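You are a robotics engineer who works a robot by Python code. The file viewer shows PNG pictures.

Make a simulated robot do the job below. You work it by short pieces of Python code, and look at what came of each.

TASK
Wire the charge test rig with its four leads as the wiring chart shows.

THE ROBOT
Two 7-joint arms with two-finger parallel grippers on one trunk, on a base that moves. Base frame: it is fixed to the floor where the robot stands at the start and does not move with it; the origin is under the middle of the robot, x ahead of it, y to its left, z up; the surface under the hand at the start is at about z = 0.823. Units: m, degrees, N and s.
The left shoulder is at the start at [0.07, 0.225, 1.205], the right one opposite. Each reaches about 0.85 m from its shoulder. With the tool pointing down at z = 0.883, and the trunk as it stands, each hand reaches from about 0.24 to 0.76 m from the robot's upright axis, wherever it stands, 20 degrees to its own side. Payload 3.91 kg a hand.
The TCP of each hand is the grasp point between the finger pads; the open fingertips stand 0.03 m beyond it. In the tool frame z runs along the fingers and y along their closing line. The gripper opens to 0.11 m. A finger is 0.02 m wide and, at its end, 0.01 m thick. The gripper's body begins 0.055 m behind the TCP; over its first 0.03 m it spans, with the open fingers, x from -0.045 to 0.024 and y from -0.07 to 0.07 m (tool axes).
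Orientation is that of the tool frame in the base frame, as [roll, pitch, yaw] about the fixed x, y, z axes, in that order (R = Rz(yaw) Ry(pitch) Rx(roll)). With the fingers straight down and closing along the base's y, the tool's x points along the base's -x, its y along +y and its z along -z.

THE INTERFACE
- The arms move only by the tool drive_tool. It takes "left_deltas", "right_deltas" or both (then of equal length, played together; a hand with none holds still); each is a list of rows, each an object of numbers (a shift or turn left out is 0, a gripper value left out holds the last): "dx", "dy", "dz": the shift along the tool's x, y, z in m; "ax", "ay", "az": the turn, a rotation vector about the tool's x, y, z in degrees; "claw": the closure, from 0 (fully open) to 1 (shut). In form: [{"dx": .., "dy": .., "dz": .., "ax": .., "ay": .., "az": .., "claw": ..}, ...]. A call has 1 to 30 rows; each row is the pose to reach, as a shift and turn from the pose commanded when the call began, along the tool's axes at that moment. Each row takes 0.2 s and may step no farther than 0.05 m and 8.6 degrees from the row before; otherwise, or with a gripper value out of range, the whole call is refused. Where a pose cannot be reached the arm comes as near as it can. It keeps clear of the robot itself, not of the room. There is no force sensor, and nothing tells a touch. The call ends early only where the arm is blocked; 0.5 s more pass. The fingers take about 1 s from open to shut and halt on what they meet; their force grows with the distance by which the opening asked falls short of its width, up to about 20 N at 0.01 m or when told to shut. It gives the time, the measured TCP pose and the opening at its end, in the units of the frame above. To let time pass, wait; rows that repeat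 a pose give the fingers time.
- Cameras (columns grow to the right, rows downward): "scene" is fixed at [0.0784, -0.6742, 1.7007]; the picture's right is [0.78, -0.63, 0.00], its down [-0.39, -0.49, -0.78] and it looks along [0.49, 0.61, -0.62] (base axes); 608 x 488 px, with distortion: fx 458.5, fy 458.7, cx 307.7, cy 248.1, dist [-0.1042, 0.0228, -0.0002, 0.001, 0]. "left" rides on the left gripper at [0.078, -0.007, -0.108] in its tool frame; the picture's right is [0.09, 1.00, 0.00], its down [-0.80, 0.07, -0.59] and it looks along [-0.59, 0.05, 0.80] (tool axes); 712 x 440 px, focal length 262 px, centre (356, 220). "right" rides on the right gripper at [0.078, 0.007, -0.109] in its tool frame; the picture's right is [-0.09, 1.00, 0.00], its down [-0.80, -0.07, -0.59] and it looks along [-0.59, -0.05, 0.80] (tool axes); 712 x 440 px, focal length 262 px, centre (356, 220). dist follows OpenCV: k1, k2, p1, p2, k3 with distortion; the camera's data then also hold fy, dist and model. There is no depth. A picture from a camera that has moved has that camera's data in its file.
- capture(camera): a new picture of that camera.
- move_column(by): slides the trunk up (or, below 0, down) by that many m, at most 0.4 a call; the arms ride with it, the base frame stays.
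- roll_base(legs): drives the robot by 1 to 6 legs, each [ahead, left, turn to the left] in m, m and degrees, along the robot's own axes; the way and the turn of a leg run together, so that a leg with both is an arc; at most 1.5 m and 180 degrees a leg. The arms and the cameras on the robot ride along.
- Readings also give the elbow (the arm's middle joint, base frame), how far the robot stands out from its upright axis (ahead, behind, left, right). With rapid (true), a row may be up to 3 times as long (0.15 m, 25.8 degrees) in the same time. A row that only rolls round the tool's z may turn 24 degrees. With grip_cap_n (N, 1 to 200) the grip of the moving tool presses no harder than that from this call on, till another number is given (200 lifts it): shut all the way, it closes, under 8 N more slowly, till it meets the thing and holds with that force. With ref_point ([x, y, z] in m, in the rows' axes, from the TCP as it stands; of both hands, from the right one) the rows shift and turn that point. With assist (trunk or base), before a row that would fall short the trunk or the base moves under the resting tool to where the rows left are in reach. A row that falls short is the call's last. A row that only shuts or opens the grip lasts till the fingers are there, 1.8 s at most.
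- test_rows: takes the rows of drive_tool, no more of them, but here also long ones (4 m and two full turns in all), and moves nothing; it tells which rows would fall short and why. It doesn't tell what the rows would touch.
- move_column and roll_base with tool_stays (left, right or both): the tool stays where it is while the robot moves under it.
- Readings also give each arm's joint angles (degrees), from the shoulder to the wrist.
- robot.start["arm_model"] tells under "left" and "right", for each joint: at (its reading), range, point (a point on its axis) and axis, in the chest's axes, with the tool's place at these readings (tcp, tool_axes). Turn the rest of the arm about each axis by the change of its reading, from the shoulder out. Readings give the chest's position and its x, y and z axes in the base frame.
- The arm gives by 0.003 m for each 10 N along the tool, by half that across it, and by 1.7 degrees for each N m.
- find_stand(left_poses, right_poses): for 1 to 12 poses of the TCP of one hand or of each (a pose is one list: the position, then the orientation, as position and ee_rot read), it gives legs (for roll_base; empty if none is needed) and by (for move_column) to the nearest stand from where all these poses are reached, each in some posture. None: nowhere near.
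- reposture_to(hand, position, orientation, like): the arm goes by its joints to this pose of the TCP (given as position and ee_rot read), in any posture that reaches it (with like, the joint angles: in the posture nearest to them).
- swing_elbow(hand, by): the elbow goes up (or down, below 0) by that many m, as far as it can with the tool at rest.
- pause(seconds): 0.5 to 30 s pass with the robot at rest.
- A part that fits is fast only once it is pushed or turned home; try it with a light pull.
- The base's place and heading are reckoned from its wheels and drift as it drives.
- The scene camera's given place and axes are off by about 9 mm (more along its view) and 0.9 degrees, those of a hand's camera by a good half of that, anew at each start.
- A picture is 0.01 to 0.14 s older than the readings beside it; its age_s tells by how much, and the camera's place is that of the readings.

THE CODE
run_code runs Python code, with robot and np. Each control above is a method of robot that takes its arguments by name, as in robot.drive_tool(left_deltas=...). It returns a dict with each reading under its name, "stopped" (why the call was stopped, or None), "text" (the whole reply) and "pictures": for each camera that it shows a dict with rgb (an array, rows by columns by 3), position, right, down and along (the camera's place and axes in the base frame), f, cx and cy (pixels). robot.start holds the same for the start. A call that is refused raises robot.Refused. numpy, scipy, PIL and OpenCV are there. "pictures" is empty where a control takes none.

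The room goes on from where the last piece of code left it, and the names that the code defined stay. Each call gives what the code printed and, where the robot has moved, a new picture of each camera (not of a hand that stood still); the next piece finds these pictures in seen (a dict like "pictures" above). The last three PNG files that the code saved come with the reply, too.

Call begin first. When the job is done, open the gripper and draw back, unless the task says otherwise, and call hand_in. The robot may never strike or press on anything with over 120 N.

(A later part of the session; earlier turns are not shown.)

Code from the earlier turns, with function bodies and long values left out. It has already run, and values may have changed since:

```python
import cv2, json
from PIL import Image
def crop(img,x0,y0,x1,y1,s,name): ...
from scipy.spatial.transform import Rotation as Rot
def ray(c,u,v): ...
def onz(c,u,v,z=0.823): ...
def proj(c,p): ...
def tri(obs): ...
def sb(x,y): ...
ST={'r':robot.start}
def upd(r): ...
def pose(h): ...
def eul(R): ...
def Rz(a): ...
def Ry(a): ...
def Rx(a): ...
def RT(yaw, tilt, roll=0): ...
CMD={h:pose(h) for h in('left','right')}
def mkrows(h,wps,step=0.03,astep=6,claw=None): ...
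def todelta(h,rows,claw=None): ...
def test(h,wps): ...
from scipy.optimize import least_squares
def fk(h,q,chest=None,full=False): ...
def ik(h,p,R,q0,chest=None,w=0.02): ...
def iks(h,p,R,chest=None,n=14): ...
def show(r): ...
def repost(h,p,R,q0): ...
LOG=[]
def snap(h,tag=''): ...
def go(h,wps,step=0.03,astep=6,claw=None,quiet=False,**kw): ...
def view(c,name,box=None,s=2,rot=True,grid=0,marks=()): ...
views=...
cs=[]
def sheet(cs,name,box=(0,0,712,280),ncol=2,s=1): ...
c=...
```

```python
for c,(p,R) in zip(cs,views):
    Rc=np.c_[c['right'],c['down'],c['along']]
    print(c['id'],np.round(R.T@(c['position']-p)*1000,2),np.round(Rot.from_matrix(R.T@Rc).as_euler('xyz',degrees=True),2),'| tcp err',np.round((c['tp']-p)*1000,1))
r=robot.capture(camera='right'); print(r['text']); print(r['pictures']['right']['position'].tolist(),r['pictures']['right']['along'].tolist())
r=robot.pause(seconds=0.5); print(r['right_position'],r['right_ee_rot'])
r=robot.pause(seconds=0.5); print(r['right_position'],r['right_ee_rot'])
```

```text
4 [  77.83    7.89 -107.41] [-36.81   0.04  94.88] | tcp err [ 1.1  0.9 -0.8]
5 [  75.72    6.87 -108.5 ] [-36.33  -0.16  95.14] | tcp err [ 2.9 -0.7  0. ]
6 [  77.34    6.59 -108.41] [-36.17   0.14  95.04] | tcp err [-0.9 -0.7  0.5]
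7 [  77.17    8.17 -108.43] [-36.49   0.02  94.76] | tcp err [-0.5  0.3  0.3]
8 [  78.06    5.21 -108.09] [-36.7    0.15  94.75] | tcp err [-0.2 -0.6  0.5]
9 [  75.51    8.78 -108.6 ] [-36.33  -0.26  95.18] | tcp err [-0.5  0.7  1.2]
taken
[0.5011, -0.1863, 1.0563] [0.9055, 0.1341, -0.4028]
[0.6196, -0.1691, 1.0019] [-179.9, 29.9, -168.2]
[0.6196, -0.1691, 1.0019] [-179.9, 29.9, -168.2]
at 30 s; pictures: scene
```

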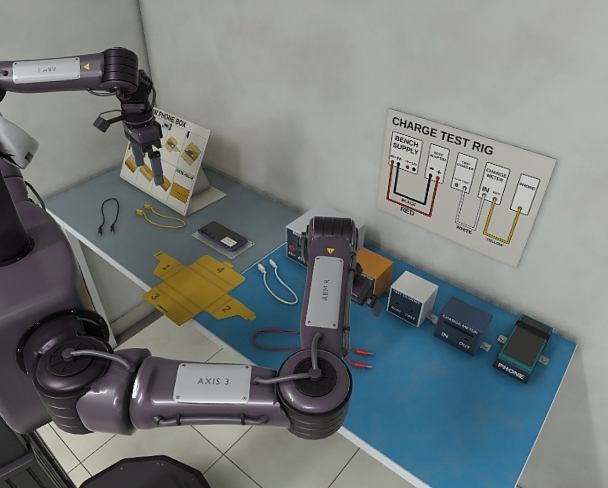

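```python
man={9:{'4V+':(613,158),'4V-':(583,161),'12V+':(541,164),'12V-':(512,166),'ad-':(437,173),'ad+':(408,175),'SLOW':(335,180),'FAST':(306,183),'IN':(234,189),'OUT':(199,191),'PH':(119,198)},
3:{'4V+':(580,177),'4V-':(541,180),'12V+':(486,184),'ad-':(354,194),'ad+':(314,196),'SLOW':(220,204),'FAST':(181,206),'IN':(93,213),'OUT':(48,216)},
0:{'4V+':(566,80),'4V-':(542,82),'12V+':(507,85),'12V-':(484,87),'ad-':(425,93),'ad+':(400,96),'SLOW':(339,102),'FAST':(314,104),'IN':(256,109),'OUT':(226,112),'PH':(162,118)},
2:{'ad+':(566.3,193.5),'FAST':(424.7,203.9),'IN':(330.3,210.7),'OUT':(281.9,214.3),'PH':(174.7,222.3)}}
SK={}
for n in man[9]:
    p,res=tri([(LOG[i],*man[i][n]) for i in man if n in man[i]]); SK[n]=p; print(n,p,res)
A=np.array(list(SK.values())); k=np.polyfit(A[:,1],A[:,0],1); print(np.degrees(np.arctan(-k[0])),(A[:,0]-np.polyval(k,A[:,1]))*1000)
def projN(c,Pn):
    q=Pn-c['position']; z=q@c['along']
    return np.stack([c['cx']+c['f']*(q@c['right'])/z,c['cy']+c['f']*(q@c['down'])/z],-1)
def rect(c,o,ex,ey,w,h,res=0.00025):
    # picture of the plane through o; ex to the right, ey downward
    xs=(np.arange(int(round(w/res))+1)*res-w/2); ys=(np.arange(int(round(h/res))+1)*res-h/2)
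    Pn=np.array(o)+xs[None,:,None]*np.array(ex)+ys[:,None,None]*np.array(ey)
    uv=projN(c,Pn).astype(np.float32)
    return cv2.remap(c['rgb'],uv[...,0],uv[...,1],cv2.INTER_CUBIC),uv
HEAD=12.0
def axes(hd=None):
    hd=np.radians(HEAD if hd is None else hd); return np.array([np.cos(hd),np.sin(hd),0]),np.array([-np.sin(hd),np.cos(hd),0])
nf,nl=axes(); UP=np.array([0,0,1.])
Image.fromarray(np.vstack([rect(LOG[i],SK['SLOW'],-nl,-UP,0.74,0.09,0.0005)[0] for i in (0,2,3,4,5,6,7,8,9)])).save('a.png')
```

```text
4V+ [0.7301 0.183  0.8651] [array([1.4, 1.6]), array([-0.3, -0.1]), array([-0.6, -1.4])]
4V- [0.7394 0.1491 0.8642] [array([1.1, 1.2]), array([-0.3, -0.2]), array([-0.5, -0.9])]
12V+ [0.7473 0.0942 0.8657] [array([0.6, 1. ]), array([-0.9, -0.1]), array([ 0.2, -0.9])]
12V- [0.7487 0.0534 0.8693] [array([0.7, 0.7]), array([-0.5, -0.6])]
ad- [ 0.7795 -0.0313  0.863 ] [array([1.2, 0.7]), array([-0.2, -0.2]), array([-0.8, -0.5])]
ad+ [ 0.783  -0.0719  0.8658] [array([0.4, 0.8]), array([-0.1,  1.3]), array([-0.2, -1.1]), array([-0. , -0.8])]
SLOW [ 0.8039 -0.1684  0.8652] [array([-0.5,  1.4]), array([-0.2,  0.2]), array([ 0.5, -1.4])]
FAST [ 0.8131 -0.2087  0.8649] [array([-1.6,  0.9]), array([0.7, 1.1]), array([ 0.7, -0.9]), array([ 0.4, -0.9])]
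IN [ 0.8343 -0.3056  0.8644] [array([-0.2,  0.4]), array([-0.2,  0.7]), array([ 0.4, -0.3]), array([-0.4, -0.7])]
OUT [ 0.8455 -0.3562  0.8638] [array([-0.9,  1. ]), array([0.1, 0.7]), array([ 0.7, -0.6]), array([-0.2, -1.1])]
PH [ 0.864  -0.4667  0.8667] [array([-0.3,  0.1]), array([-1.,  0.]), array([ 2. , -0.3])]
11.96102165345257 [ 0.6816  2.7961 -0.9215 -8.1437  4.7246 -0.3266  0.1257  0.7224  1.3932  1.9133 -2.9652]
at 30 s; pictures: a.png
```

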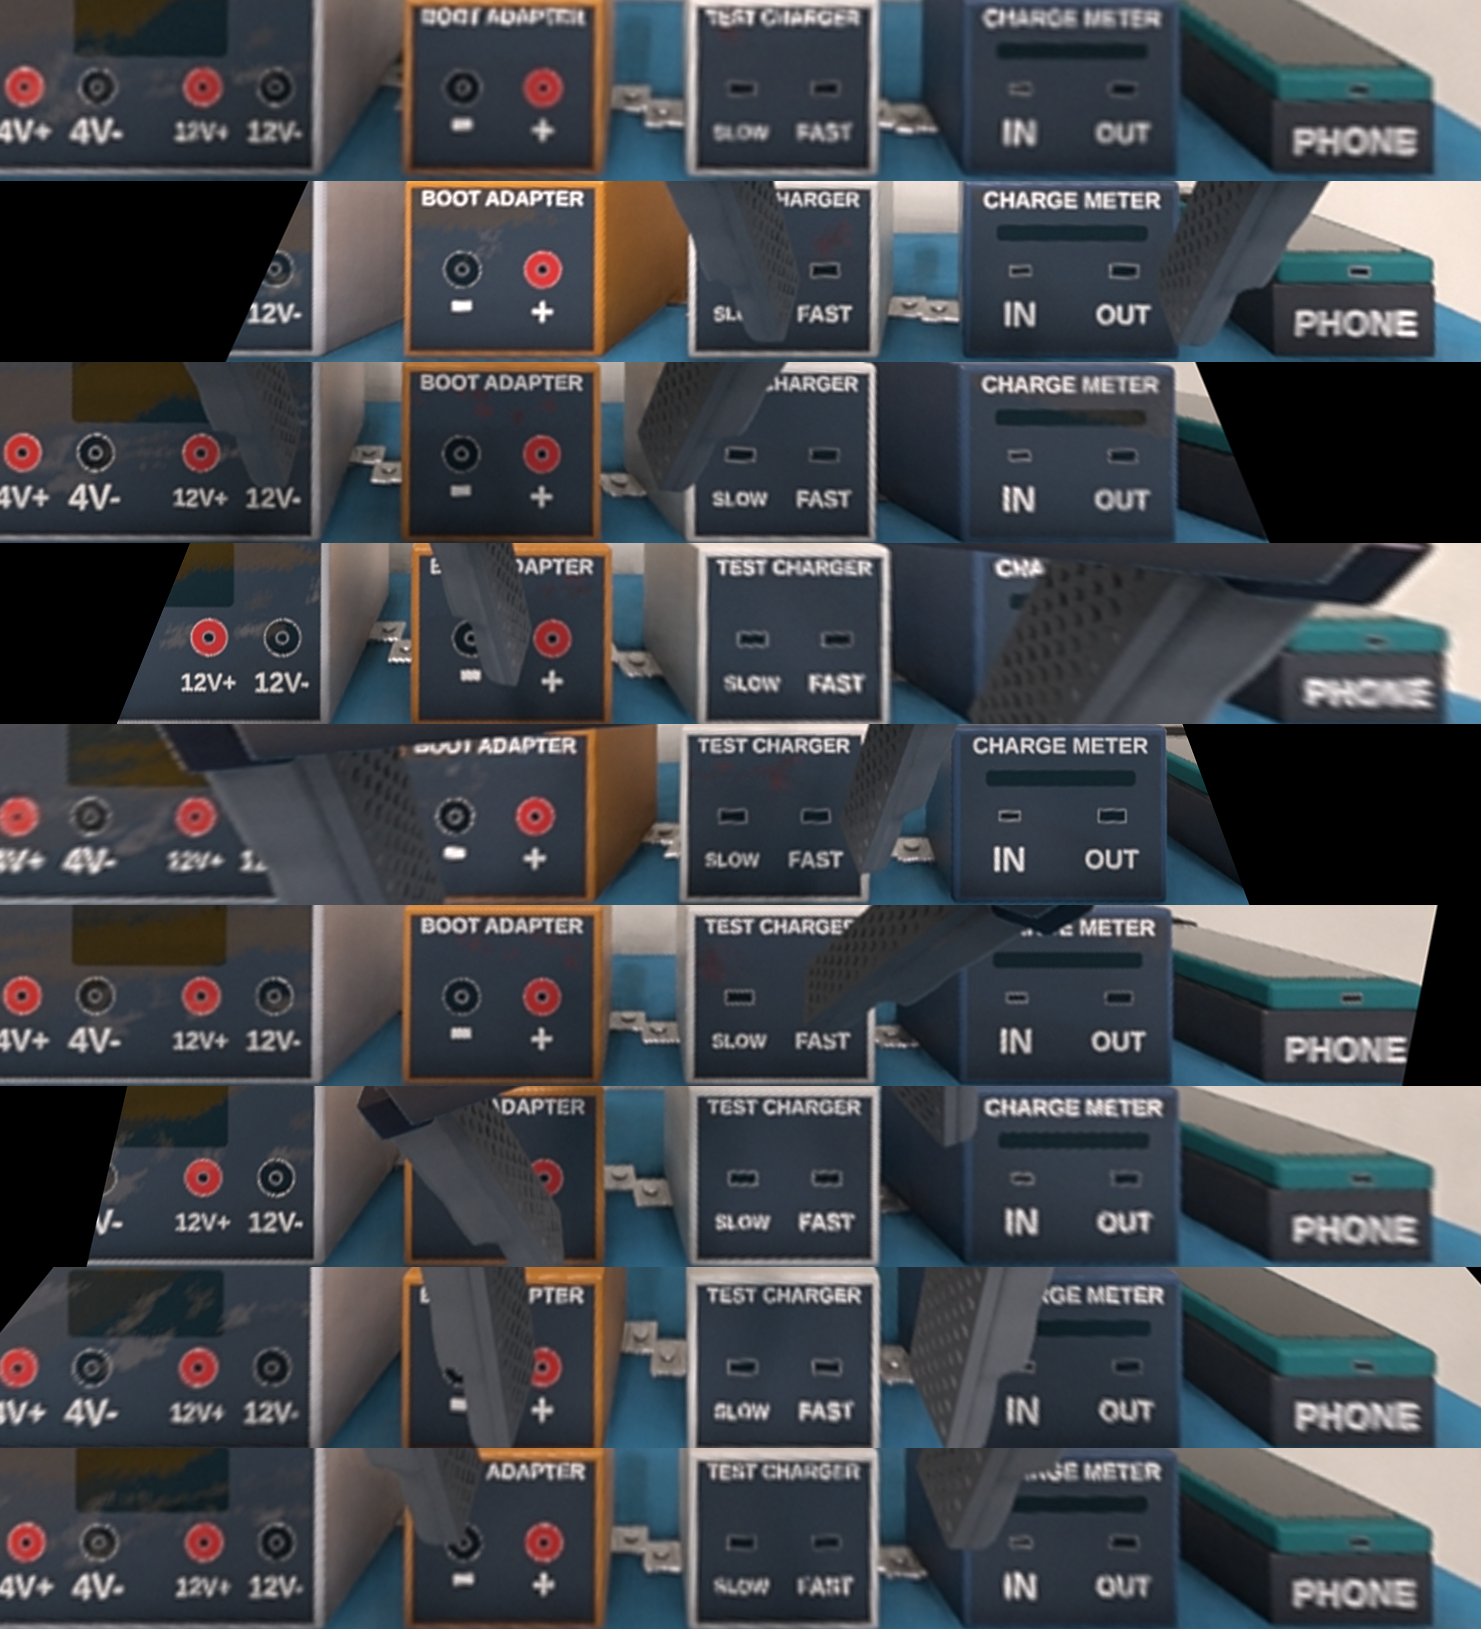

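```python
RES=0.00025
def sheet2P(x,y): return SK['SLOW']-nl*(x-740)*0.0005-UP*(y-90)*0.0005
FD={ # name:(ref view, x,y, half w, half h in mm)
'4V+':(6,22,91,11,11),'4V-':(6,95,91,11,11),'12V+':(6,201,91,11,11),'12V-':(6,274,91,11,11),'ad-':(6,461,92,11,11),'ad+':(6,541,92,11,11),
'SLOW':(5,732,92,10,6),'FAST':(2,825,90,10,6),'IN':(5,1010,92,9,5),'OUT':(5,1112,92,10,6),'PH':(2,1360,90,9,5),
'l4V+':(6,22,135,15,8),'l4V-':(6,95,135,15,8),'l12+':(6,201,135,15,8),'l12-':(6,273,135,15,8),'lmin':(6,461,128,9,6),'lplus':(6,541,134,8,8),'lSLOW':(5,732,135,15,7),'lFAST':(2,825,133,15,7),
'lIN':(5,1009,135,11,9),'lOUT':(5,1111,135,15,8),'lBOOT':(6,447,20,15,6),'lADAP':(6,530,20,25,6),'lTEST':(5,717,21,12,6),'lCHG':(5,790,21,25,6),'lCHARGE':(5,1018,22,24,6),'lMETER':(5,1108,22,20,6),'lPHONE':(2,1356,142,32,10)}
FP={};FT={}
for n,(v,x,y,w,h) in FD.items():
    FP[n]=sheet2P(x,y); FT[n]=rect(LOG[v],FP[n],-nl,-UP,2*w/1000,2*h/1000)[0]
def gmask(h):
    m=np.zeros((440,712),np.uint8)
    if h=='right':
        cv2.fillPoly(m,[np.array([(0,440),(130,320),(160,265),(215,210),(245,182),(263,182),(272,210),(245,266),(455,254),(433,195),(437,168),(458,168),(490,195),(530,250),(548,270),(548,315),(712,440)])],1)
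    else:
        cv2.fillPoly(m,[np.array([(0,440),(112,290),(150,230),(210,185),(243,153),(263,155),(268,185),(240,236),(468,250),(441,200),(448,169),(470,172),(505,205),(530,255),(570,275),(592,315),(712,440)])],1)
    return m
GM={h:gmask(h) for h in('left','right')}
def match(c,n,srch=8,thr=0.75,usemask=True):
    v,x,y,w,h=FD[n]
    if (FP[n]-c['position'])@c['along']<0.05: return None
    im,uv=rect(c,FP[n],-nl,-UP,2*(w+srch)/1000,2*(h+srch)/1000)
    g=lambda a:cv2.GaussianBlur(a.astype(np.float32),(0,0),1.5)
    s=cv2.matchTemplate(g(im),g(FT[n]),cv2.TM_CCOEFF_NORMED)
    j,i=np.unravel_index(s.argmax(),s.shape)
    if not s[j,i]>thr or i in(0,s.shape[1]-1) or j in(0,s.shape[0]-1): return None
    sub=uv[j:j+FT[n].shape[0],i:i+FT[n].shape[1]]
    if sub[...,0].min()<1 or sub[...,0].max()>710 or sub[...,1].min()<1 or sub[...,1].max()>438: return None
    if usemask and GM[c['hand']][sub[...,1].astype(int),sub[...,0].astype(int)].any(): return None
    di=(s[j,i-1]-s[j,i+1])/(2*(s[j,i-1]-2*s[j,i]+s[j,i+1])); dj=(s[j-1,i]-s[j+1,i])/(2*(s[j-1,i]-2*s[j,i]+s[j+1,i]))
    Pm=FP[n]-nl*((i+di)*RES-srch/1000)-UP*((j+dj)*RES-srch/1000)
    return projN(c,Pm),s[j,i]
def camR(c): 
    U,_,Vt=np.linalg.svd(np.c_[c['right'],c['down'],c['along']]); return U@Vt
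def withpose(c,p,R):
    d=dict(c); d['position']=p; d['right'],d['down'],d['along']=R[:,0],R[:,1],R[:,2]; return d
ids=[0,2,3,4,5,6,7,8,9]
OBS={i:{n:m[0] for n in FD for m in [match(LOG[i],n)] if m is not None} for i in ids}
print({i:len(o) for i,o in OBS.items()})
def ba(ids,OBS,hands=('right',),sp=0.001,sr=0.15,verbose=True):
    names=[n for n in FD if sum(n in OBS[i] for i in ids)>=2]; nh=len(hands)
    def unpack(x): return x[:6*nh].reshape(-1,6),x[6*nh:6*nh+6*len(ids)].reshape(-1,6),x[6*nh+6*len(ids):].reshape(-1,3)
    def cams(x):
        he,dv,Pn=unpack(x); out=[]
        for k,i in enumerate(ids):
            c=LOG[i]; Rc=camR(c); e=he[hands.index(c['hand'])]
            out.append(withpose(c,c['position']+Rc@e[:3]/1000+dv[k,:3]/1000,Rot.from_rotvec(np.radians(dv[k,3:])).as_matrix()@Rc@Rot.from_rotvec(np.radians(e[3:])).as_matrix()))
        return out
    def f(x,only=False):
        he,dv,Pn=unpack(x); r=[]
        for c,i in zip(cams(x),ids):
            ii=[k for k,n in enumerate(names) if n in OBS[i]]
            r.append(((projN(c,Pn[ii]/1000)-np.array([OBS[i][names[k]] for k in ii]))/0.15).ravel())
        if only: return r
        return np.concatenate(r+[(dv[:,:3]/(sp*1000)).ravel(),(dv[:,3:]/sr).ravel(),(he[:,:3]/4).ravel(),(he[:,3:]/0.5).ravel()])
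    x0=np.r_[np.zeros(6*nh+6*len(ids)),np.array([FP[n] for n in names]).ravel()*1000]
    s=least_squares(f,x0,loss='soft_l1',f_scale=2,max_nfev=40)
    he,dv,Pn=unpack(s.x)
    sd=np.sqrt(np.diag(np.linalg.inv(s.jac.T@s.jac)))
    if verbose:
        print('mount',he,'sd',sd[:6*nh])
        for i,d,r in zip(ids,dv,f(s.x,True)): print(i,np.round(d,2),'rms px',round(float(np.sqrt(np.mean(r**2))*0.15),2),len(r)//2)
    return he,dict(zip(ids,cams(s.x))),dict(zip(names,Pn/1000))
he,CB,PB=ba(ids,OBS)
for n,p in PB.items(): d=(p-PB['SLOW'])*1000; print(n,p,np.round([d@nf,d@nl,d[2]],2))
```

```text
{0: 26, 2: 13, 3: 20, 4: 7, 5: 15, 6: 22, 7: 17, 8: 19, 9: 23}
mount [[ 3.2695 -2.4365 -9.1498 -0.2454  0.2319 -0.2171]] sd [1.5589 1.4621 1.8278 0.1745 0.1792 0.208 ]
0 [-0.    0.73 -0.2  -0.03  0.01 -0.05] rms px 0.04 26
2 [ 0.8   0.18 -0.57  0.01  0.06  0.05] rms px 0.03 13
3 [ 0.37 -1.15 -0.21 -0.03 -0.04  0.04] rms px 0.02 20
4 [-0.29  0.58  0.19  0.03 -0.01  0.08] rms px 0.02 7
5 [-0.46 -0.78  0.14  0.02 -0.03 -0.05] rms px 0.03 15
6 [-0.82  0.1   0.4  -0.02  0.   -0.06] rms px 0.02 22
7 [ 0.33 -0.24  0.23  0.01 -0.01 -0.  ] rms px 0.02 17
8 [ 0.51  0.76 -0.41 -0.04 -0.01 -0.03] rms px 0.03 19
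9 [-0.45 -0.27  0.4   0.07  0.02  0.03] rms px 0.05 23
4V+ [0.7168 0.1812 0.8671] [ -3.42 355.42   0.37]
4V- [0.7245 0.1461 0.8671] [ -3.19 319.49   0.42]
12V+ [0.7361 0.0955 0.8671] [ -2.43 267.58   0.36]
12V- [0.7439 0.0603 0.8671] [ -2.13 231.46   0.39]
ad- [ 0.7639 -0.0303  0.8667] [ -1.33 138.72  -0.01]
ad+ [ 0.7726 -0.0692  0.8667] [-0.97 98.89  0.01]
SLOW [ 0.7941 -0.1657  0.8667] [0. 0. 0.]
FAST [ 0.8032 -0.2069  0.8663] [  0.39 -42.21  -0.47]
IN [ 0.8244 -0.3023  0.8665] [   1.24 -139.9    -0.26]
OUT [ 0.8356 -0.3526  0.8664] [   1.75 -191.4    -0.36]
PH [ 0.8615 -0.4685  0.8665] [   2.99 -310.19   -0.25]
l4V+ [0.7169 0.181  0.8454] [ -3.42 355.22 -21.35]
l4V- [0.7247 0.1462 0.8453] [ -3.04 319.47 -21.41]
l12+ [0.736  0.0952 0.8454] [ -2.61 267.25 -21.35]
l12- [0.7438 0.0606 0.8453] [ -2.15 231.8  -21.43]
lmin [ 0.764  -0.0303  0.8487] [ -1.27 138.66 -17.98]
lplus [ 0.7726 -0.0692  0.8458] [ -0.95  98.81 -20.9 ]
lSLOW [ 0.7942 -0.1657  0.8452] [  0.06  -0.05 -21.55]
lFAST [ 0.8034 -0.2069  0.8447] [  0.56 -42.22 -21.99]
lIN [ 0.8245 -0.3018  0.8449] [   1.5  -139.42  -21.86]
lOUT [ 0.8358 -0.3521  0.8446] [   2.01 -190.99  -22.15]
lBOOT [ 0.7625 -0.0232  0.9025] [ -1.3  145.95  35.77]
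lADAP [ 0.7714 -0.0635  0.9026] [ -0.92 104.63  35.85]
lTEST [ 0.7926 -0.1582  0.9023] [ 0.11  7.59 35.56]
lCHG [ 0.8006 -0.1941  0.9022] [  0.52 -29.11  35.47]
lCHARGE [ 0.8256 -0.3063  0.9016] [   1.56 -144.05   34.85]
lMETER [ 0.8356 -0.3508  0.9015] [   2.09 -189.7    34.75]
lPHONE [ 0.8636 -0.4678  0.8394] [   5.24 -309.92  -27.37]
at 30 s; pictures: none, as the robot has not moved
```

```python
def snap(h,tag='',wait=0.5):
    if wait: upd(robot.pause(seconds=wait))
    r=robot.capture(camera=h); c=dict(r['pictures'][h])
    if h!='scene':
        p,R=pose(h); c['tp']=p; c['tR']=R; c['hand']=h; c['cmd']=CMD[h]; c['open']=ST['r'][h+'_opening']
    c['tag']=tag; LOG.append(c); c['id']=len(LOG)-1
    return c
FP.update(PB); HEAD=12.55; nf,nl=axes()
go('right',[([0.55,-0.33,1.02],RT(12,25))])
r=repost('left',[0.48,0.27,1.08],RT(12,25),[45,40,-45,105,-55,-60,105]); show(r)
```

```text
right at [ 0.5508 -0.3296  1.0203] [ 179.9   25.2 -167.8] err mm [0.8 0.4 0.3] 0.33 open 0.1097 q [88.4, 68.9, -76.5, 102.0, -78.0, -6.9, 109.6]
ik [ 137.   59. -121.  122.  -79.    1.  161.] 0.0 5
stopped: None
left [0.481, 0.2695, 1.0806] [179.8, 24.7, -168.2] 0.11 [136.7, 59.1, -118.8, 121.8, -80.5, 2.1, 160.9]
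right [0.5513, -0.3292, 1.0204] [179.9, 25.1, -167.8] 0.1097 [89.1, 68.8, -76.8, 101.9, -78.3, -6.6, 109.7]
at 38 s; pictures: scene, right, left
```

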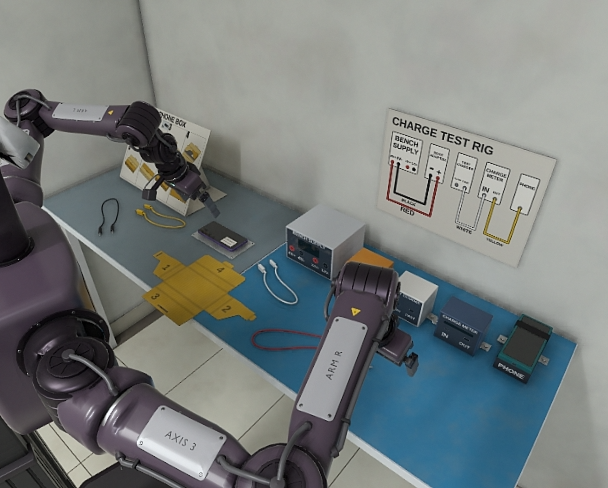

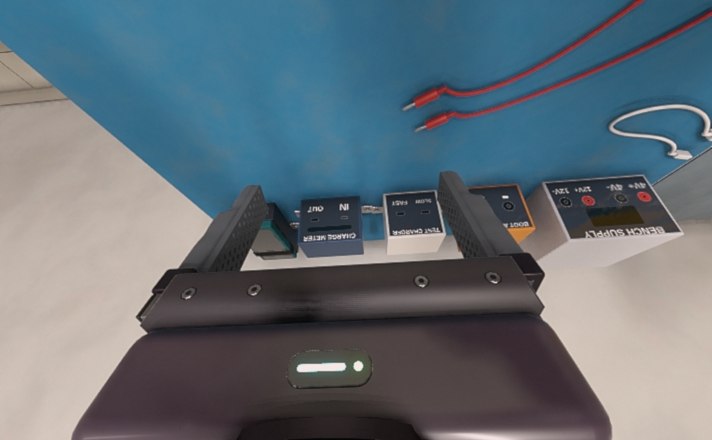

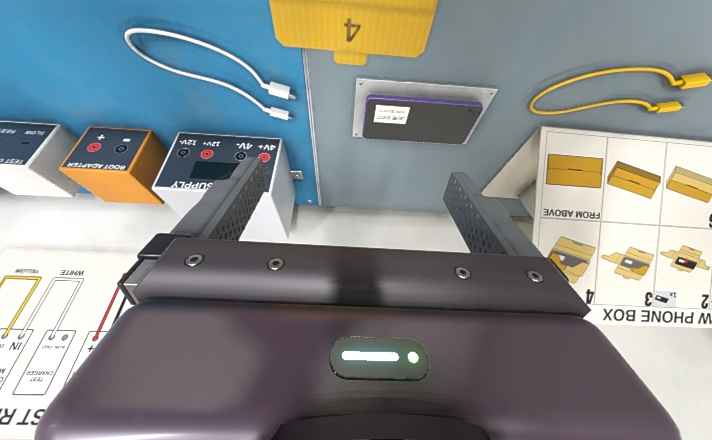

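```python
viewsL=[([0.60,0.15,0.98],RT(12,30)),([0.63,0.10,0.93],RT(-12,30)),([0.62,0.05,0.93],RT(30,30)),([0.62,0.08,0.95],RT(12,42,20)),([0.63,0.08,0.95],RT(12,30,-20)),([0.66,0.2,0.93],RT(12,5))]
test('left',viewsL)
cs=[]
for p,R in viewsL[:5]:
    r=go('left',[(p,R)])
    if r['stopped']: break
    cs.append(snap('left','cal'))
sheet(cs,'a.png')
```

```text
left hand would fall short: row 3, 4 (row 3: joint 5, 7 at its end (1 is at the shoulder); short by 0.006 m and 5.0 degrees; another posture of the arm reaches the last pose; with assist the robot looks for a place from which the rows are in reach)
left at [0.5994 0.1515 0.9807] [-179.7   29.9 -167.6] err mm [-0.6  1.5  0.7] 0.37 open 0.11 q [112.9, 29.4, -117.6, 96.5, -65.3, -11.4, 167.9]
left at [0.6303 0.1    0.9291] [179.7  30.  167.9] err mm [ 0.3  0.  -0.9] 0.26 open 0.11 q [103.7, 27.4, -117.1, 88.6, -49.9, -10.5, 138.9]
!! stopped None err 0.00748665479369792 4.214717685798592
time_s: 44.8
left_position: [0.623, 0.0568, 0.9291]
left_ee_rot: [179.8, 29.7, -154.3]
left_opening: 0.11
left_joint angles: [86.4, 9.5, -90.2, 67.9, -84.3, -32.7, 172.9]
left_elbow: [0.3705, 0.256, 1.1847]
left hand out of reach, approached as far as the arm can: row 8 (row 8: joint 5, 7 at its end (1 is at the shoulder); short by 0.005 m and 4.0 degrees)
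right_position: [0.5493, -0.3297, 1.0196]
right_ee_rot: [179.9, 25.2, -167.8]
right_opening: 0.1097
right_joint angles: [89.0, 68.9, -76.9, 102.3, -78.1, -6.8, 109.9]
right_elbow: [0.1955, -0.4976, 1.2049]
left joints allow a turn about the tool's z of: [360.0, 0.0]
trunk travel left (down, up): [-0.695, 0.245]
robot x, y, heading: [0.0004, 0.0019, -0.3]
stands out: [0.672, 0.265, 0.32, 0.57]
chest position: [0.0045, -0.002, 1.2013]
chest axes: [[1.0, 0.0001, -0.0042], [-0.0001, 1.0, 0.0014], [0.0042, -0.0014, 1.0]]
left at [0.623  0.0568 0.9291] [ 179.8   29.7 -154.3] err mm [ 3.   6.8 -0.9] 4.21 open 0.11 q [86.4, 9.5, -90.2, 67.9, -84.3, -32.7, 172.9]
!! stopped None err 0.00801498596380552 3.9115710735311167
time_s: 46.9
left_position: [0.6254, 0.0858, 0.9488]
left_ee_rot: [154.1, 38.8, 171.1]
left_opening: 0.11
left_joint angles: [97.7, 8.7, -109.5, 78.8, -81.2, -34.1, 162.5]
left_elbow: [0.3667, 0.2522, 1.2353]
right_position: [0.549, -0.3307, 1.0208]
right_ee_rot: [179.8, 25.2, -167.8]
right_opening: 0.1097
right_joint angles: [90.2, 68.9, -78.0, 102.3, -78.0, -6.4, 110.1]
right_elbow: [0.1955, -0.4976, 1.2049]
left joints allow a turn about the tool's z of: [350.0, -10.0]
trunk travel left (down, up): [-0.695, 0.245]
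robot x, y, heading: [0.0004, 0.0019, -0.3]
stands out: [0.66, 0.265, 0.323, 0.569]
chest position: [0.0053, -0.0013, 1.1994]
chest axes: [[1.0, 0.0, -0.0044], [0.0, 1.0, 0.0015], [0.0044, -0.0015, 1.0]]
left at [0.6254 0.0858 0.9488] [154.1  38.8 171.1] err mm [ 5.4  5.8 -1.2] 3.91 open 0.11 q [97.7, 8.7, -109.5, 78.8, -81.2, -34.1, 162.5]
!! stopped None err 0.005927900134111591 4.074060643348435
time_s: 49.3
left_position: [0.6348, 0.0833, 0.9489]
left_ee_rot: [-157.2, 27.9, -160.9]
left_opening: 0.11
left_joint angles: [90.5, 34.9, -96.9, 90.1, -52.1, -17.9, 153.6]
left_elbow: [0.3275, 0.3788, 1.2026]
right_position: [0.549, -0.3311, 1.0206]
right_ee_rot: [179.8, 25.2, -167.8]
right_opening: 0.1097
right_joint angles: [89.9, 69.1, -78.2, 102.3, -77.6, -6.5, 109.9]
right_elbow: [0.1966, -0.4964, 1.2049]
left joints allow a turn about the tool's z of: [350.0, -120.0]
trunk travel left (down, up): [-0.695, 0.245]
robot x, y, heading: [0.0004, 0.0019, -0.3]
stands out: [0.667, 0.265, 0.45, 0.569]
chest position: [0.0056, -0.0023, 1.2017]
chest axes: [[1.0, 0.0, -0.0044], [0.0, 1.0, 0.0012], [0.0044, -0.0012, 1.0]]
left at [0.6348 0.0833 0.9489] [-157.2   27.9 -160.9] err mm [ 4.8  3.3 -1.1] 4.07 open 0.11 q [90.5, 34.9, -96.9, 90.1, -52.1, -17.9, 153.6]
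at 50 s; pictures: scene, left, a.png
```

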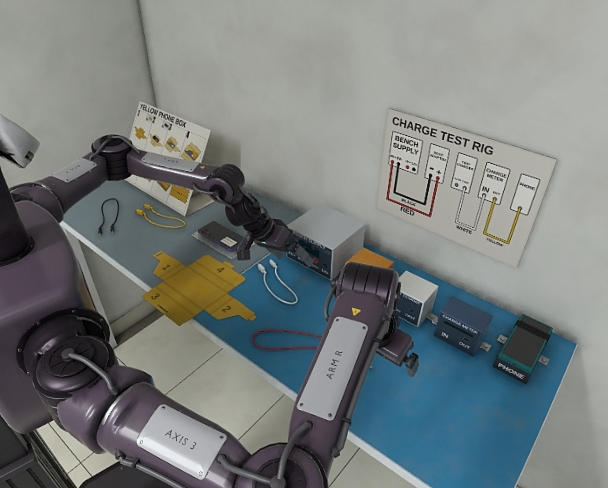

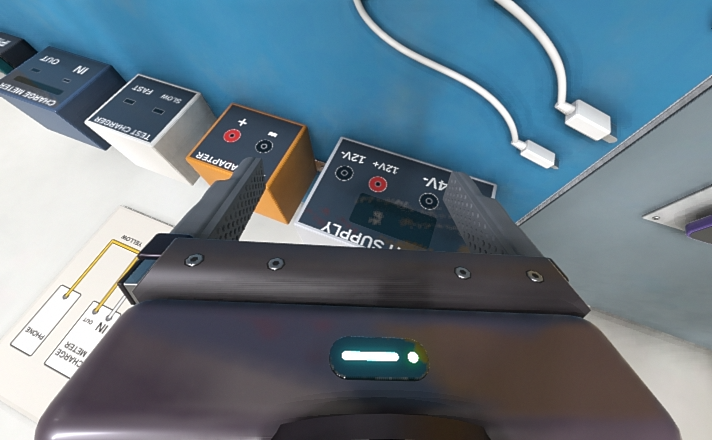

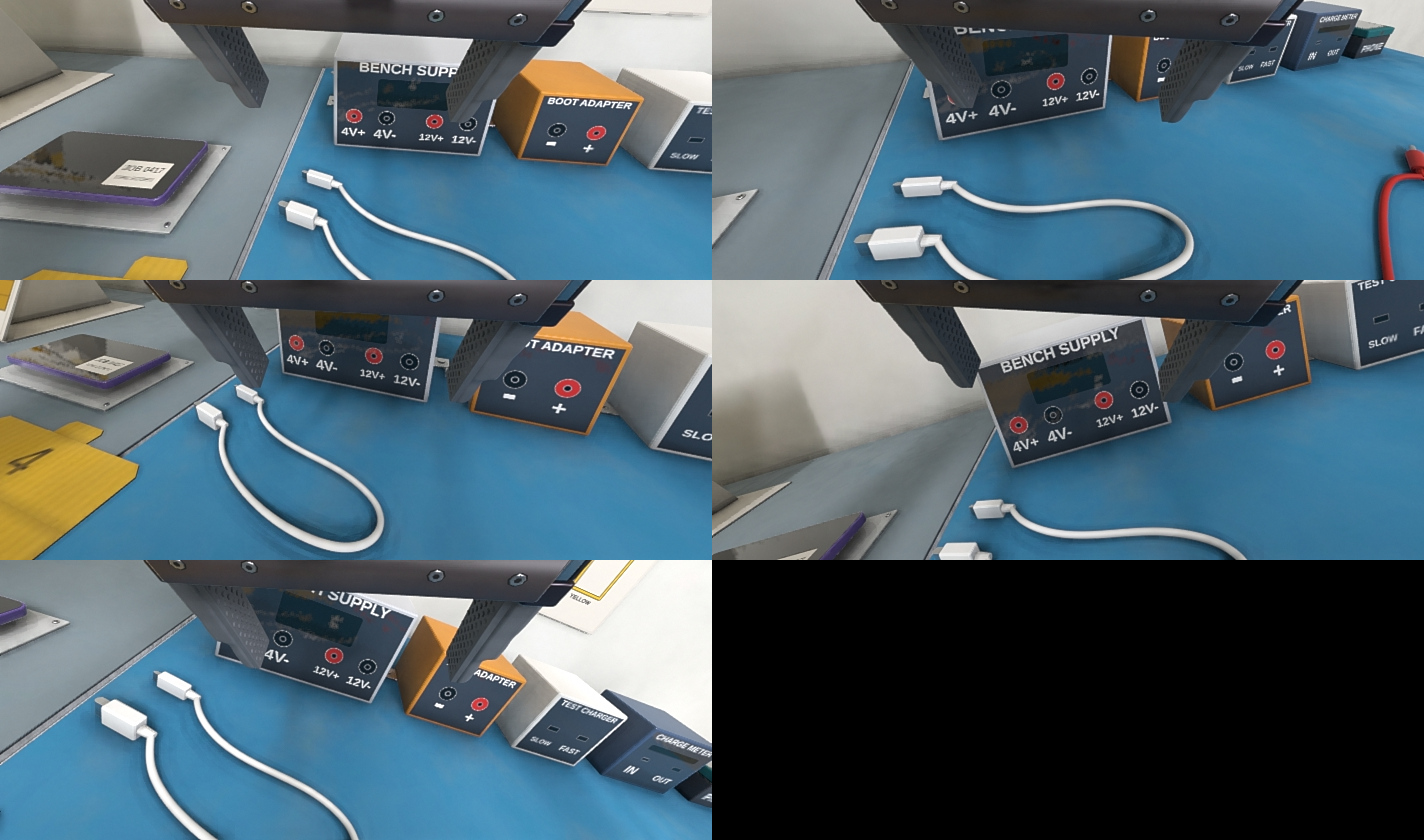

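```python
CMD['left']=pose('left')
def go(h,wps,step=0.03,astep=6,claw=None,quiet=False,**kw):
    rows=mkrows(h,wps,step,astep)
    r=None
    while rows:
        part,rows=rows[:30],rows[30:]
        r=upd(robot.drive_tool(**{h+'_deltas':todelta(h,part,claw)},**kw))
        CMD[h]=part[-1]
        p,R=pose(h); e=np.linalg.norm(p-CMD[h][0]); ea=np.degrees(np.linalg.norm(Rot.from_matrix(R.T@CMD[h][1]).as_rotvec()))
        short='out of reach' in r['text']
        if r['stopped'] or short or e>0.008 or ea>2.5:
            print('!! stopped',r['stopped'],'short',short,'err',e,ea); print(r['text']); 
            if r['stopped'] or short: CMD[h]=(p,R)
            raise RuntimeError('move did not complete')
    if not quiet: print(h,'at',p,np.round(eul(R),1),'err mm',np.round((p-CMD[h][0])*1000,1),round(ea,2),'open',r[h+'_opening'],'q',r[h+'_joint angles'])
    return r
idl=[c['id'] for c in cs]
MOUNT={'right':he[0],'left':np.zeros(6)}
def corr(c):
    e=MOUNT[c['hand']]; Rc=camR(c)
    return withpose(c,c['position']+Rc@e[:3]/1000,Rc@Rot.from_rotvec(np.radians(e[3:])).as_matrix())
for i in idl: OBS[i]={n:m[0] for n in FD for m in [match(LOG[i],n,srch=12)] if m is not None}
print({i:len(OBS[i]) for i in idl})
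he,CB,PB=ba(ids+idl,OBS,hands=('right','left'),sp=0.0006,sr=0.06)
MOUNT={'right':he[0],'left':he[1]}
for n in SK: d=(PB[n]-PB['SLOW'])*1000; print(n,PB[n],np.round([d@nf,d@nl,d[2]],2))
view(LOG[idl[1]],'a.png',(440,0,600,120),8,grid=10)
view(LOG[idl[4]],'b.png',(490,80,640,190),8,grid=10)
```

```text
{10: 14, 11: 13, 12: 11, 13: 14, 14: 17}
mount [[ 3.8278 -3.0172 -9.8621 -0.2998  0.2101 -0.2935]
 [-2.0761  3.9647 -2.5318 -0.1762  0.3384  0.7543]] sd [0.829  0.7968 0.9285 0.0737 0.0873 0.1003 0.858  0.8591 0.9514 0.0894 0.1004 0.1041]
0 [-0.14  0.68 -0.16 -0.02  0.01 -0.02] rms px 0.04 26
2 [ 0.76  0.18 -0.52  0.01  0.01  0.04] rms px 0.04 13
3 [ 0.49 -1.15 -0.25 -0.03 -0.02  0.04] rms px 0.03 20
4 [-0.37  0.52  0.18  0.02  0.    0.03] rms px 0.03 7
5 [-0.26 -0.53  0.21  0.   -0.01 -0.03] rms px 0.03 15
6 [-0.79 -0.12  0.32 -0.01 -0.   -0.02] rms px 0.02 22
7 [ 0.36 -0.2   0.28  0.01 -0.01 -0.02] rms px 0.02 17
8 [ 0.53  0.73 -0.6  -0.04 -0.01 -0.04] rms px 0.04 19
9 [-0.47 -0.19  0.3   0.06  0.01  0.03] rms px 0.05 23
10 [-0.6   0.01  0.14  0.03  0.03 -0.08] rms px 0.03 14
11 [ 0.01  0.12 -0.51 -0.01  0.02  0.05] rms px 0.03 13
12 [-0.28  0.33  0.33  0.05  0.    0.01] rms px 0.03 11
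13 [ 0.47 -0.3  -0.1  -0.05 -0.01  0.  ] rms px 0.03 14
14 [ 0.28 -0.21  0.28 -0.01 -0.02  0.  ] rms px 0.03 17
4V+ [0.7159 0.1812 0.8667] [ -0.26 355.21  -0.04]
4V- [0.7236 0.1463 0.8668] [ -0.27 319.4    0.03]
12V+ [0.735  0.0955 0.8669] [ -0.19 267.36   0.13]
12V- [0.743  0.0604 0.8669] [ -0.08 231.39   0.1 ]
ad- [ 0.7632 -0.03    0.8665] [  0.04 138.75  -0.25]
ad+ [ 0.7719 -0.0689  0.8666] [ 0.03 98.93 -0.19]
SLOW [ 0.7933 -0.1654  0.8668] [0. 0. 0.]
FAST [ 0.8024 -0.2066  0.8664] [ -0.04 -42.19  -0.41]
IN [ 0.8237 -0.302   0.8666] [  -0.01 -139.92   -0.13]
OUT [ 0.8349 -0.3523  0.8666] [  -0.04 -191.4    -0.12]
PH [ 0.8609 -0.4683  0.8669] [   0.16 -310.3     0.11]
at 50 s; pictures: a.png, b.png
```

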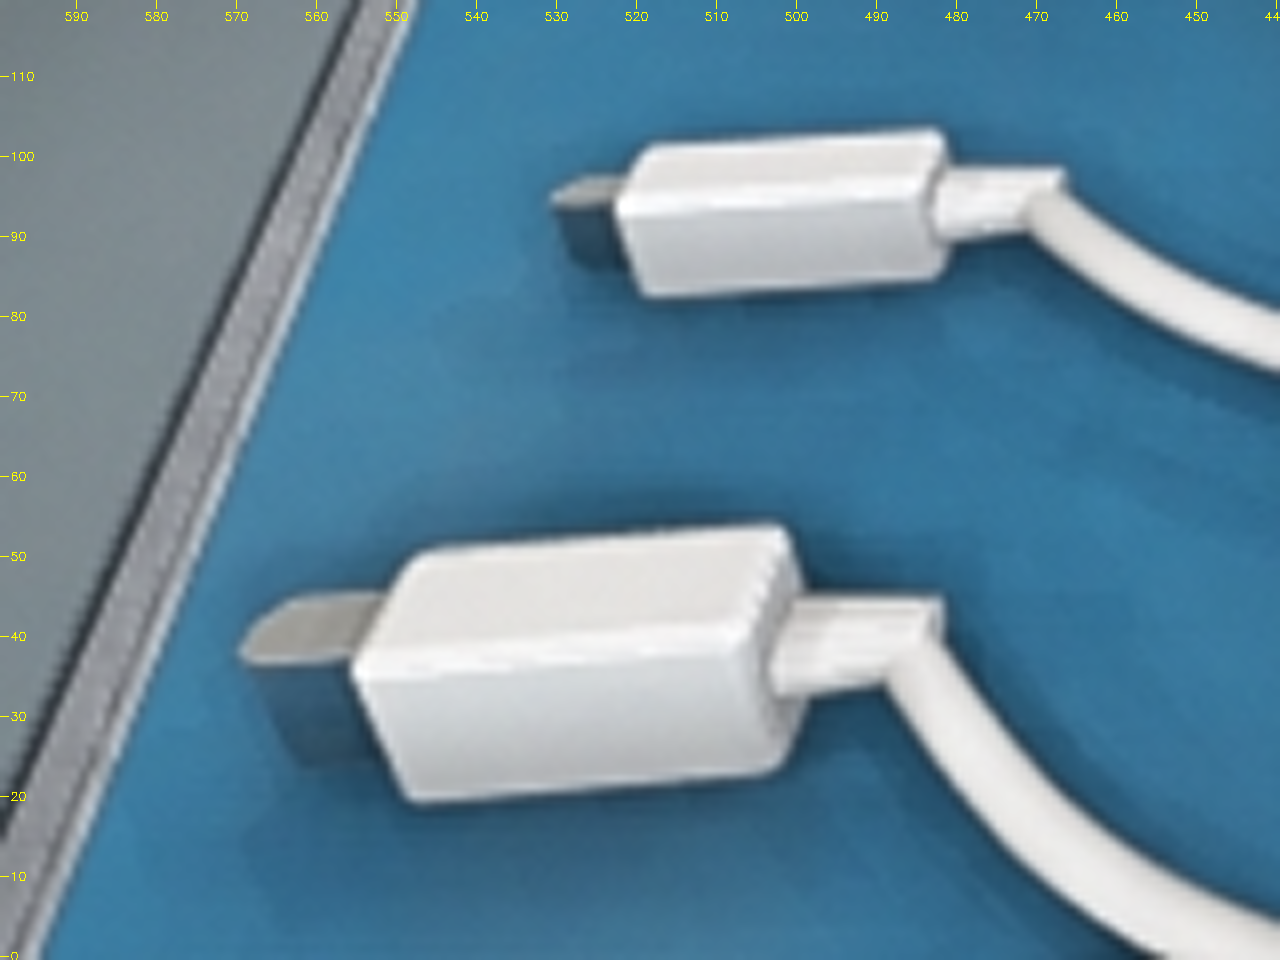

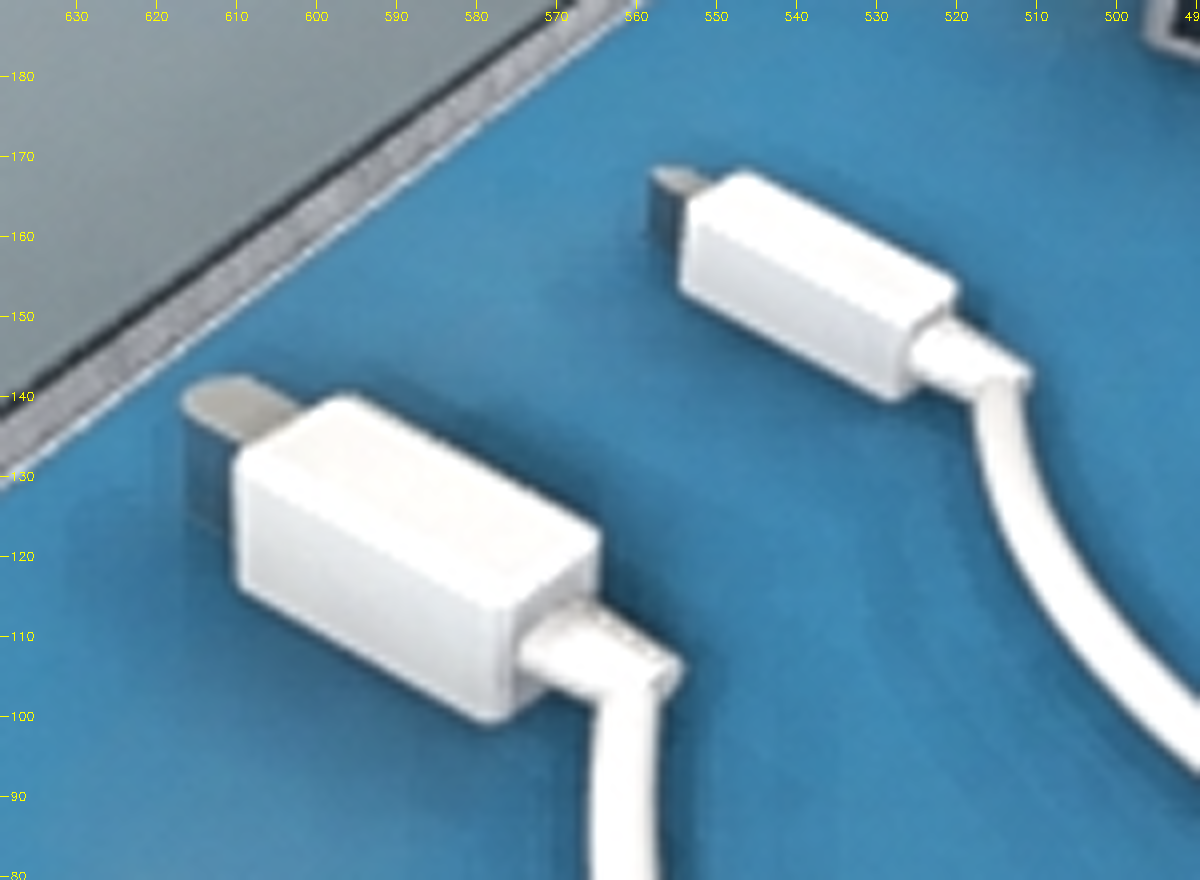

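```python
FP.update(PB)
def px(box,s,x,y): return (box[2]-0.5-(x+0.5)/s, box[3]-0.5-(y+0.5)/s)
b1=(440,0,600,120);b2=(490,80,640,190)
pts={'A tff':((418,548),(345,392)),'A tfn':((352,665),(232,458)),'A trf':((785,522),(603,535)),'A trn':((745,635),(495,605)),'A bfn':((410,803),(238,590)),'A brn':((778,775),(495,727)),
'A tip tn':((238,660),(180,408)),'A tip tf':((290,595),(235,373)),'A tip bn':((300,765),(188,510)),
'C tff':((648,145),(745,168)),'C tfn':((613,207),(685,205)),'C trf':((945,127),(960,285)),'C trn':((920,190),(895,325)),'C bfn':((643,298),(678,290)),'C brn':((935,280),(892,405)),'C tip tn':((548,203),(648,178))}
Q={}
for n,(a,b) in pts.items():
    Q[n],res=tri([(CB[11],*px(b1,8,*a)),(CB[14],*px(b2,8,*b))]); print(n,np.round(Q[n]*1000,1),res)
Image.fromarray(np.vstack([rect(CB[5],PB[n],-nl,-UP,0.09,0.024,0.0001)[0] for n in ('SLOW','IN','OUT')]+[rect(CB[2],PB[n],-nl,-UP,0.09,0.024,0.0001)[0] for n in ('FAST','PH')])).save('a.png')
Image.fromarray(rect(CB[12],PB['ad+']-UP*0.02,-nl,-UP,0.12,0.08,0.0001)[0]).save('b.png')
```

```text
A tff [620.8 207.6 838.8] [array([-0. , -0.1]), array([-0. ,  0.1])]
A tfn [612.1 207.2 839.6] [array([-0.1, -0.4]), array([-0.1,  0.3])]
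A trf [620.7 183.3 837.5] [array([-0.1, -0.3]), array([-0.1,  0.3])]
A trn [609.7 181.1 842. ] [array([-0. , -0.2]), array([-0.1,  0.2])]
A bfn [613.3 208.3 822.7] [array([-0.1, -0.3]), array([-0.1,  0.3])]
A brn [612.7 183.8 822.5] [array([0. , 0.2]), array([ 0.1, -0.2])]
A tip tn [617.1 218.4 834.1] [array([-0.2, -0.5]), array([-0.1,  0.5])]
A tip tf [617.7 214.  839.7] [array([-0. , -0.1]), array([-0. ,  0.1])]
A tip bn [616.  216.5 824.2] [array([-0. , -0.1]), array([-0. ,  0.1])]
C tff [660.3 209.2 834.6] [array([0. , 0.1]), array([ 0. , -0.1])]
C tfn [654.  209.5 834.3] [array([-0. , -0.1]), array([-0. ,  0.1])]
C trf [658.8 183.6 835.2] [array([-0.1, -0.2]), array([-0. ,  0.2])]
C trn [648.9 182.2 838.6] [array([-0.1, -0.1]), array([-0. ,  0.1])]
C bfn [654.  209.4 823.2] [array([-0. , -0.1]), array([-0. ,  0.1])]
C brn [654.  185.1 822.1] [array([-0.1, -0.1]), array([-0. ,  0.1])]
C tip tn [656.7 216.3 832.3] [array([-0.1, -0.3]), array([-0. ,  0.3])]
at 50 s; pictures: a.png, b.png
```

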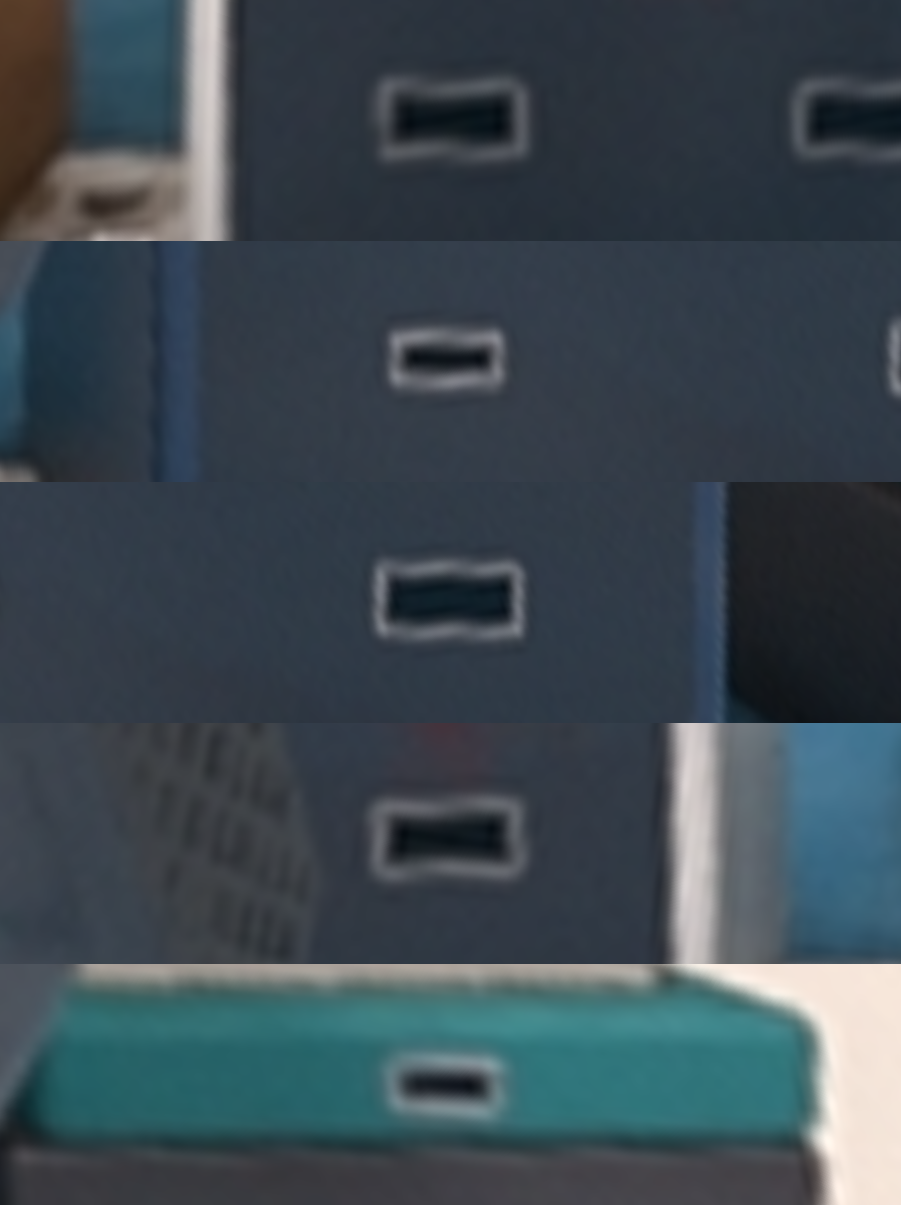

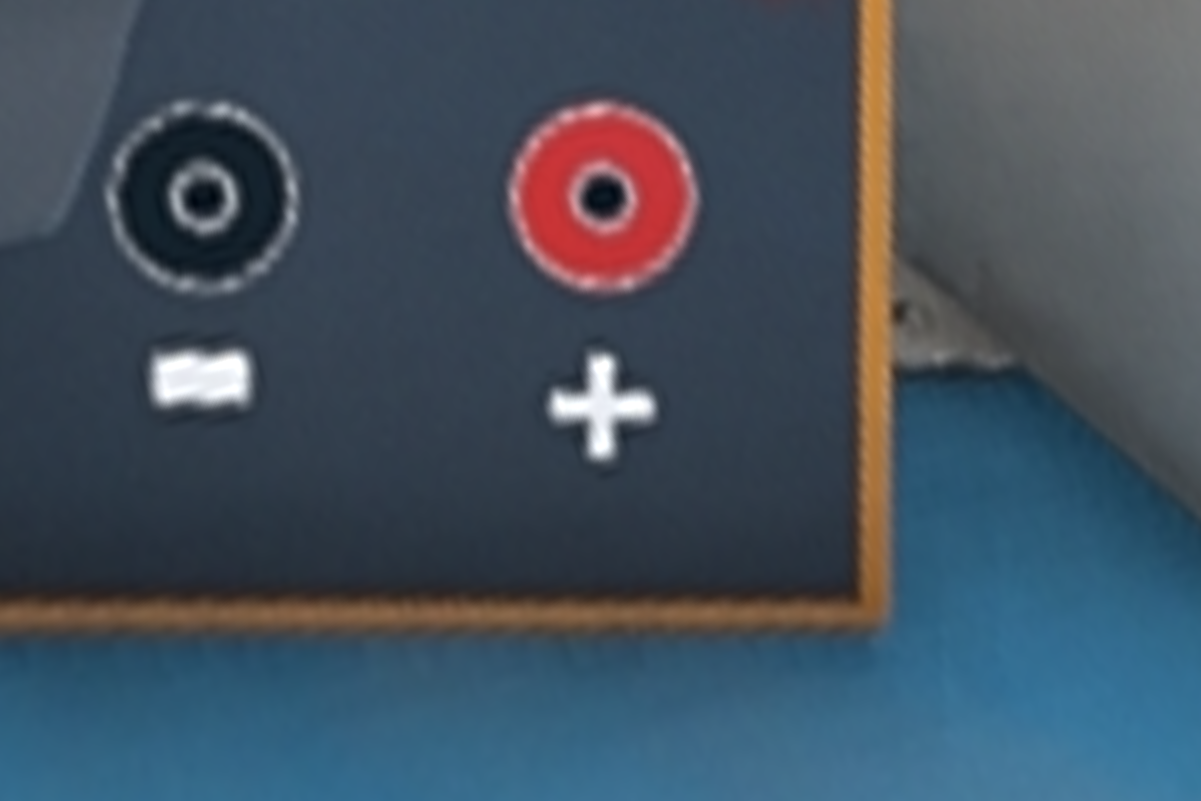

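```python
def mount(h):
    cs_=[c for c in LOG if c.get('hand')==h]
    t=np.array([c['tR'].T@(c['position']-c['tp']) for c in cs_]); Rm=Rot.from_matrix([c['tR'].T@camR(c) for c in cs_]).mean().as_matrix()
    print(h,len(t),t.mean(0),t.std(0)); e=MOUNT[h]
    return t.mean(0)+Rm@e[:3]/1000,Rm@Rot.from_rotvec(np.radians(e[3:])).as_matrix()
MT={h:mount(h) for h in('left','right')}; print(MT)
def toolcam(c):
    t,R=MT[c['hand']]; return withpose(c,t,R)
def toolpose(cc):
    t,R=MT[cc['hand']]; Rt=camR(cc)@R.T; return cc['position']-Rt@t,Rt
for h,i,nm in(('right',9,'a.png'),('left',10,'b.png')):
    tc=toolcam(LOG[i]); mk=[(*projN(tc,np.array([x,y,z])),) for x in(-.01,0,.01) for y in(-.055,.055,-.065,.065) for z in(0.03,)]+[(*projN(tc,np.array([x,y,z])),(255,0,0)) for x in(-.01,.01) for y in(-.055,.055) for z in(0.0,-0.02,0.015)]
    view(LOG[i],nm,(190,130,530,290),4,grid=20,marks=mk)
```

```text
left 5 [ 0.0771 -0.0071 -0.1075] [0.0005 0.001  0.0005]
right 10 [ 0.0774  0.0074 -0.1082] [0.0006 0.0013 0.0008]
{'left': (array([ 0.0752, -0.009 , -0.1119]), array([[ 0.0811, -0.7997, -0.5948],
       [ 0.9966,  0.0578,  0.0581],
       [-0.0121, -0.5976,  0.8017]])), 'right': (array([ 0.0853,  0.0119, -0.1144]), array([[-0.0812, -0.7983, -0.5967],
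       [ 0.9967, -0.0649, -0.0487],
       [ 0.0002, -0.5987,  0.801 ]]))}
at 50 s; pictures: a.png, b.png
```

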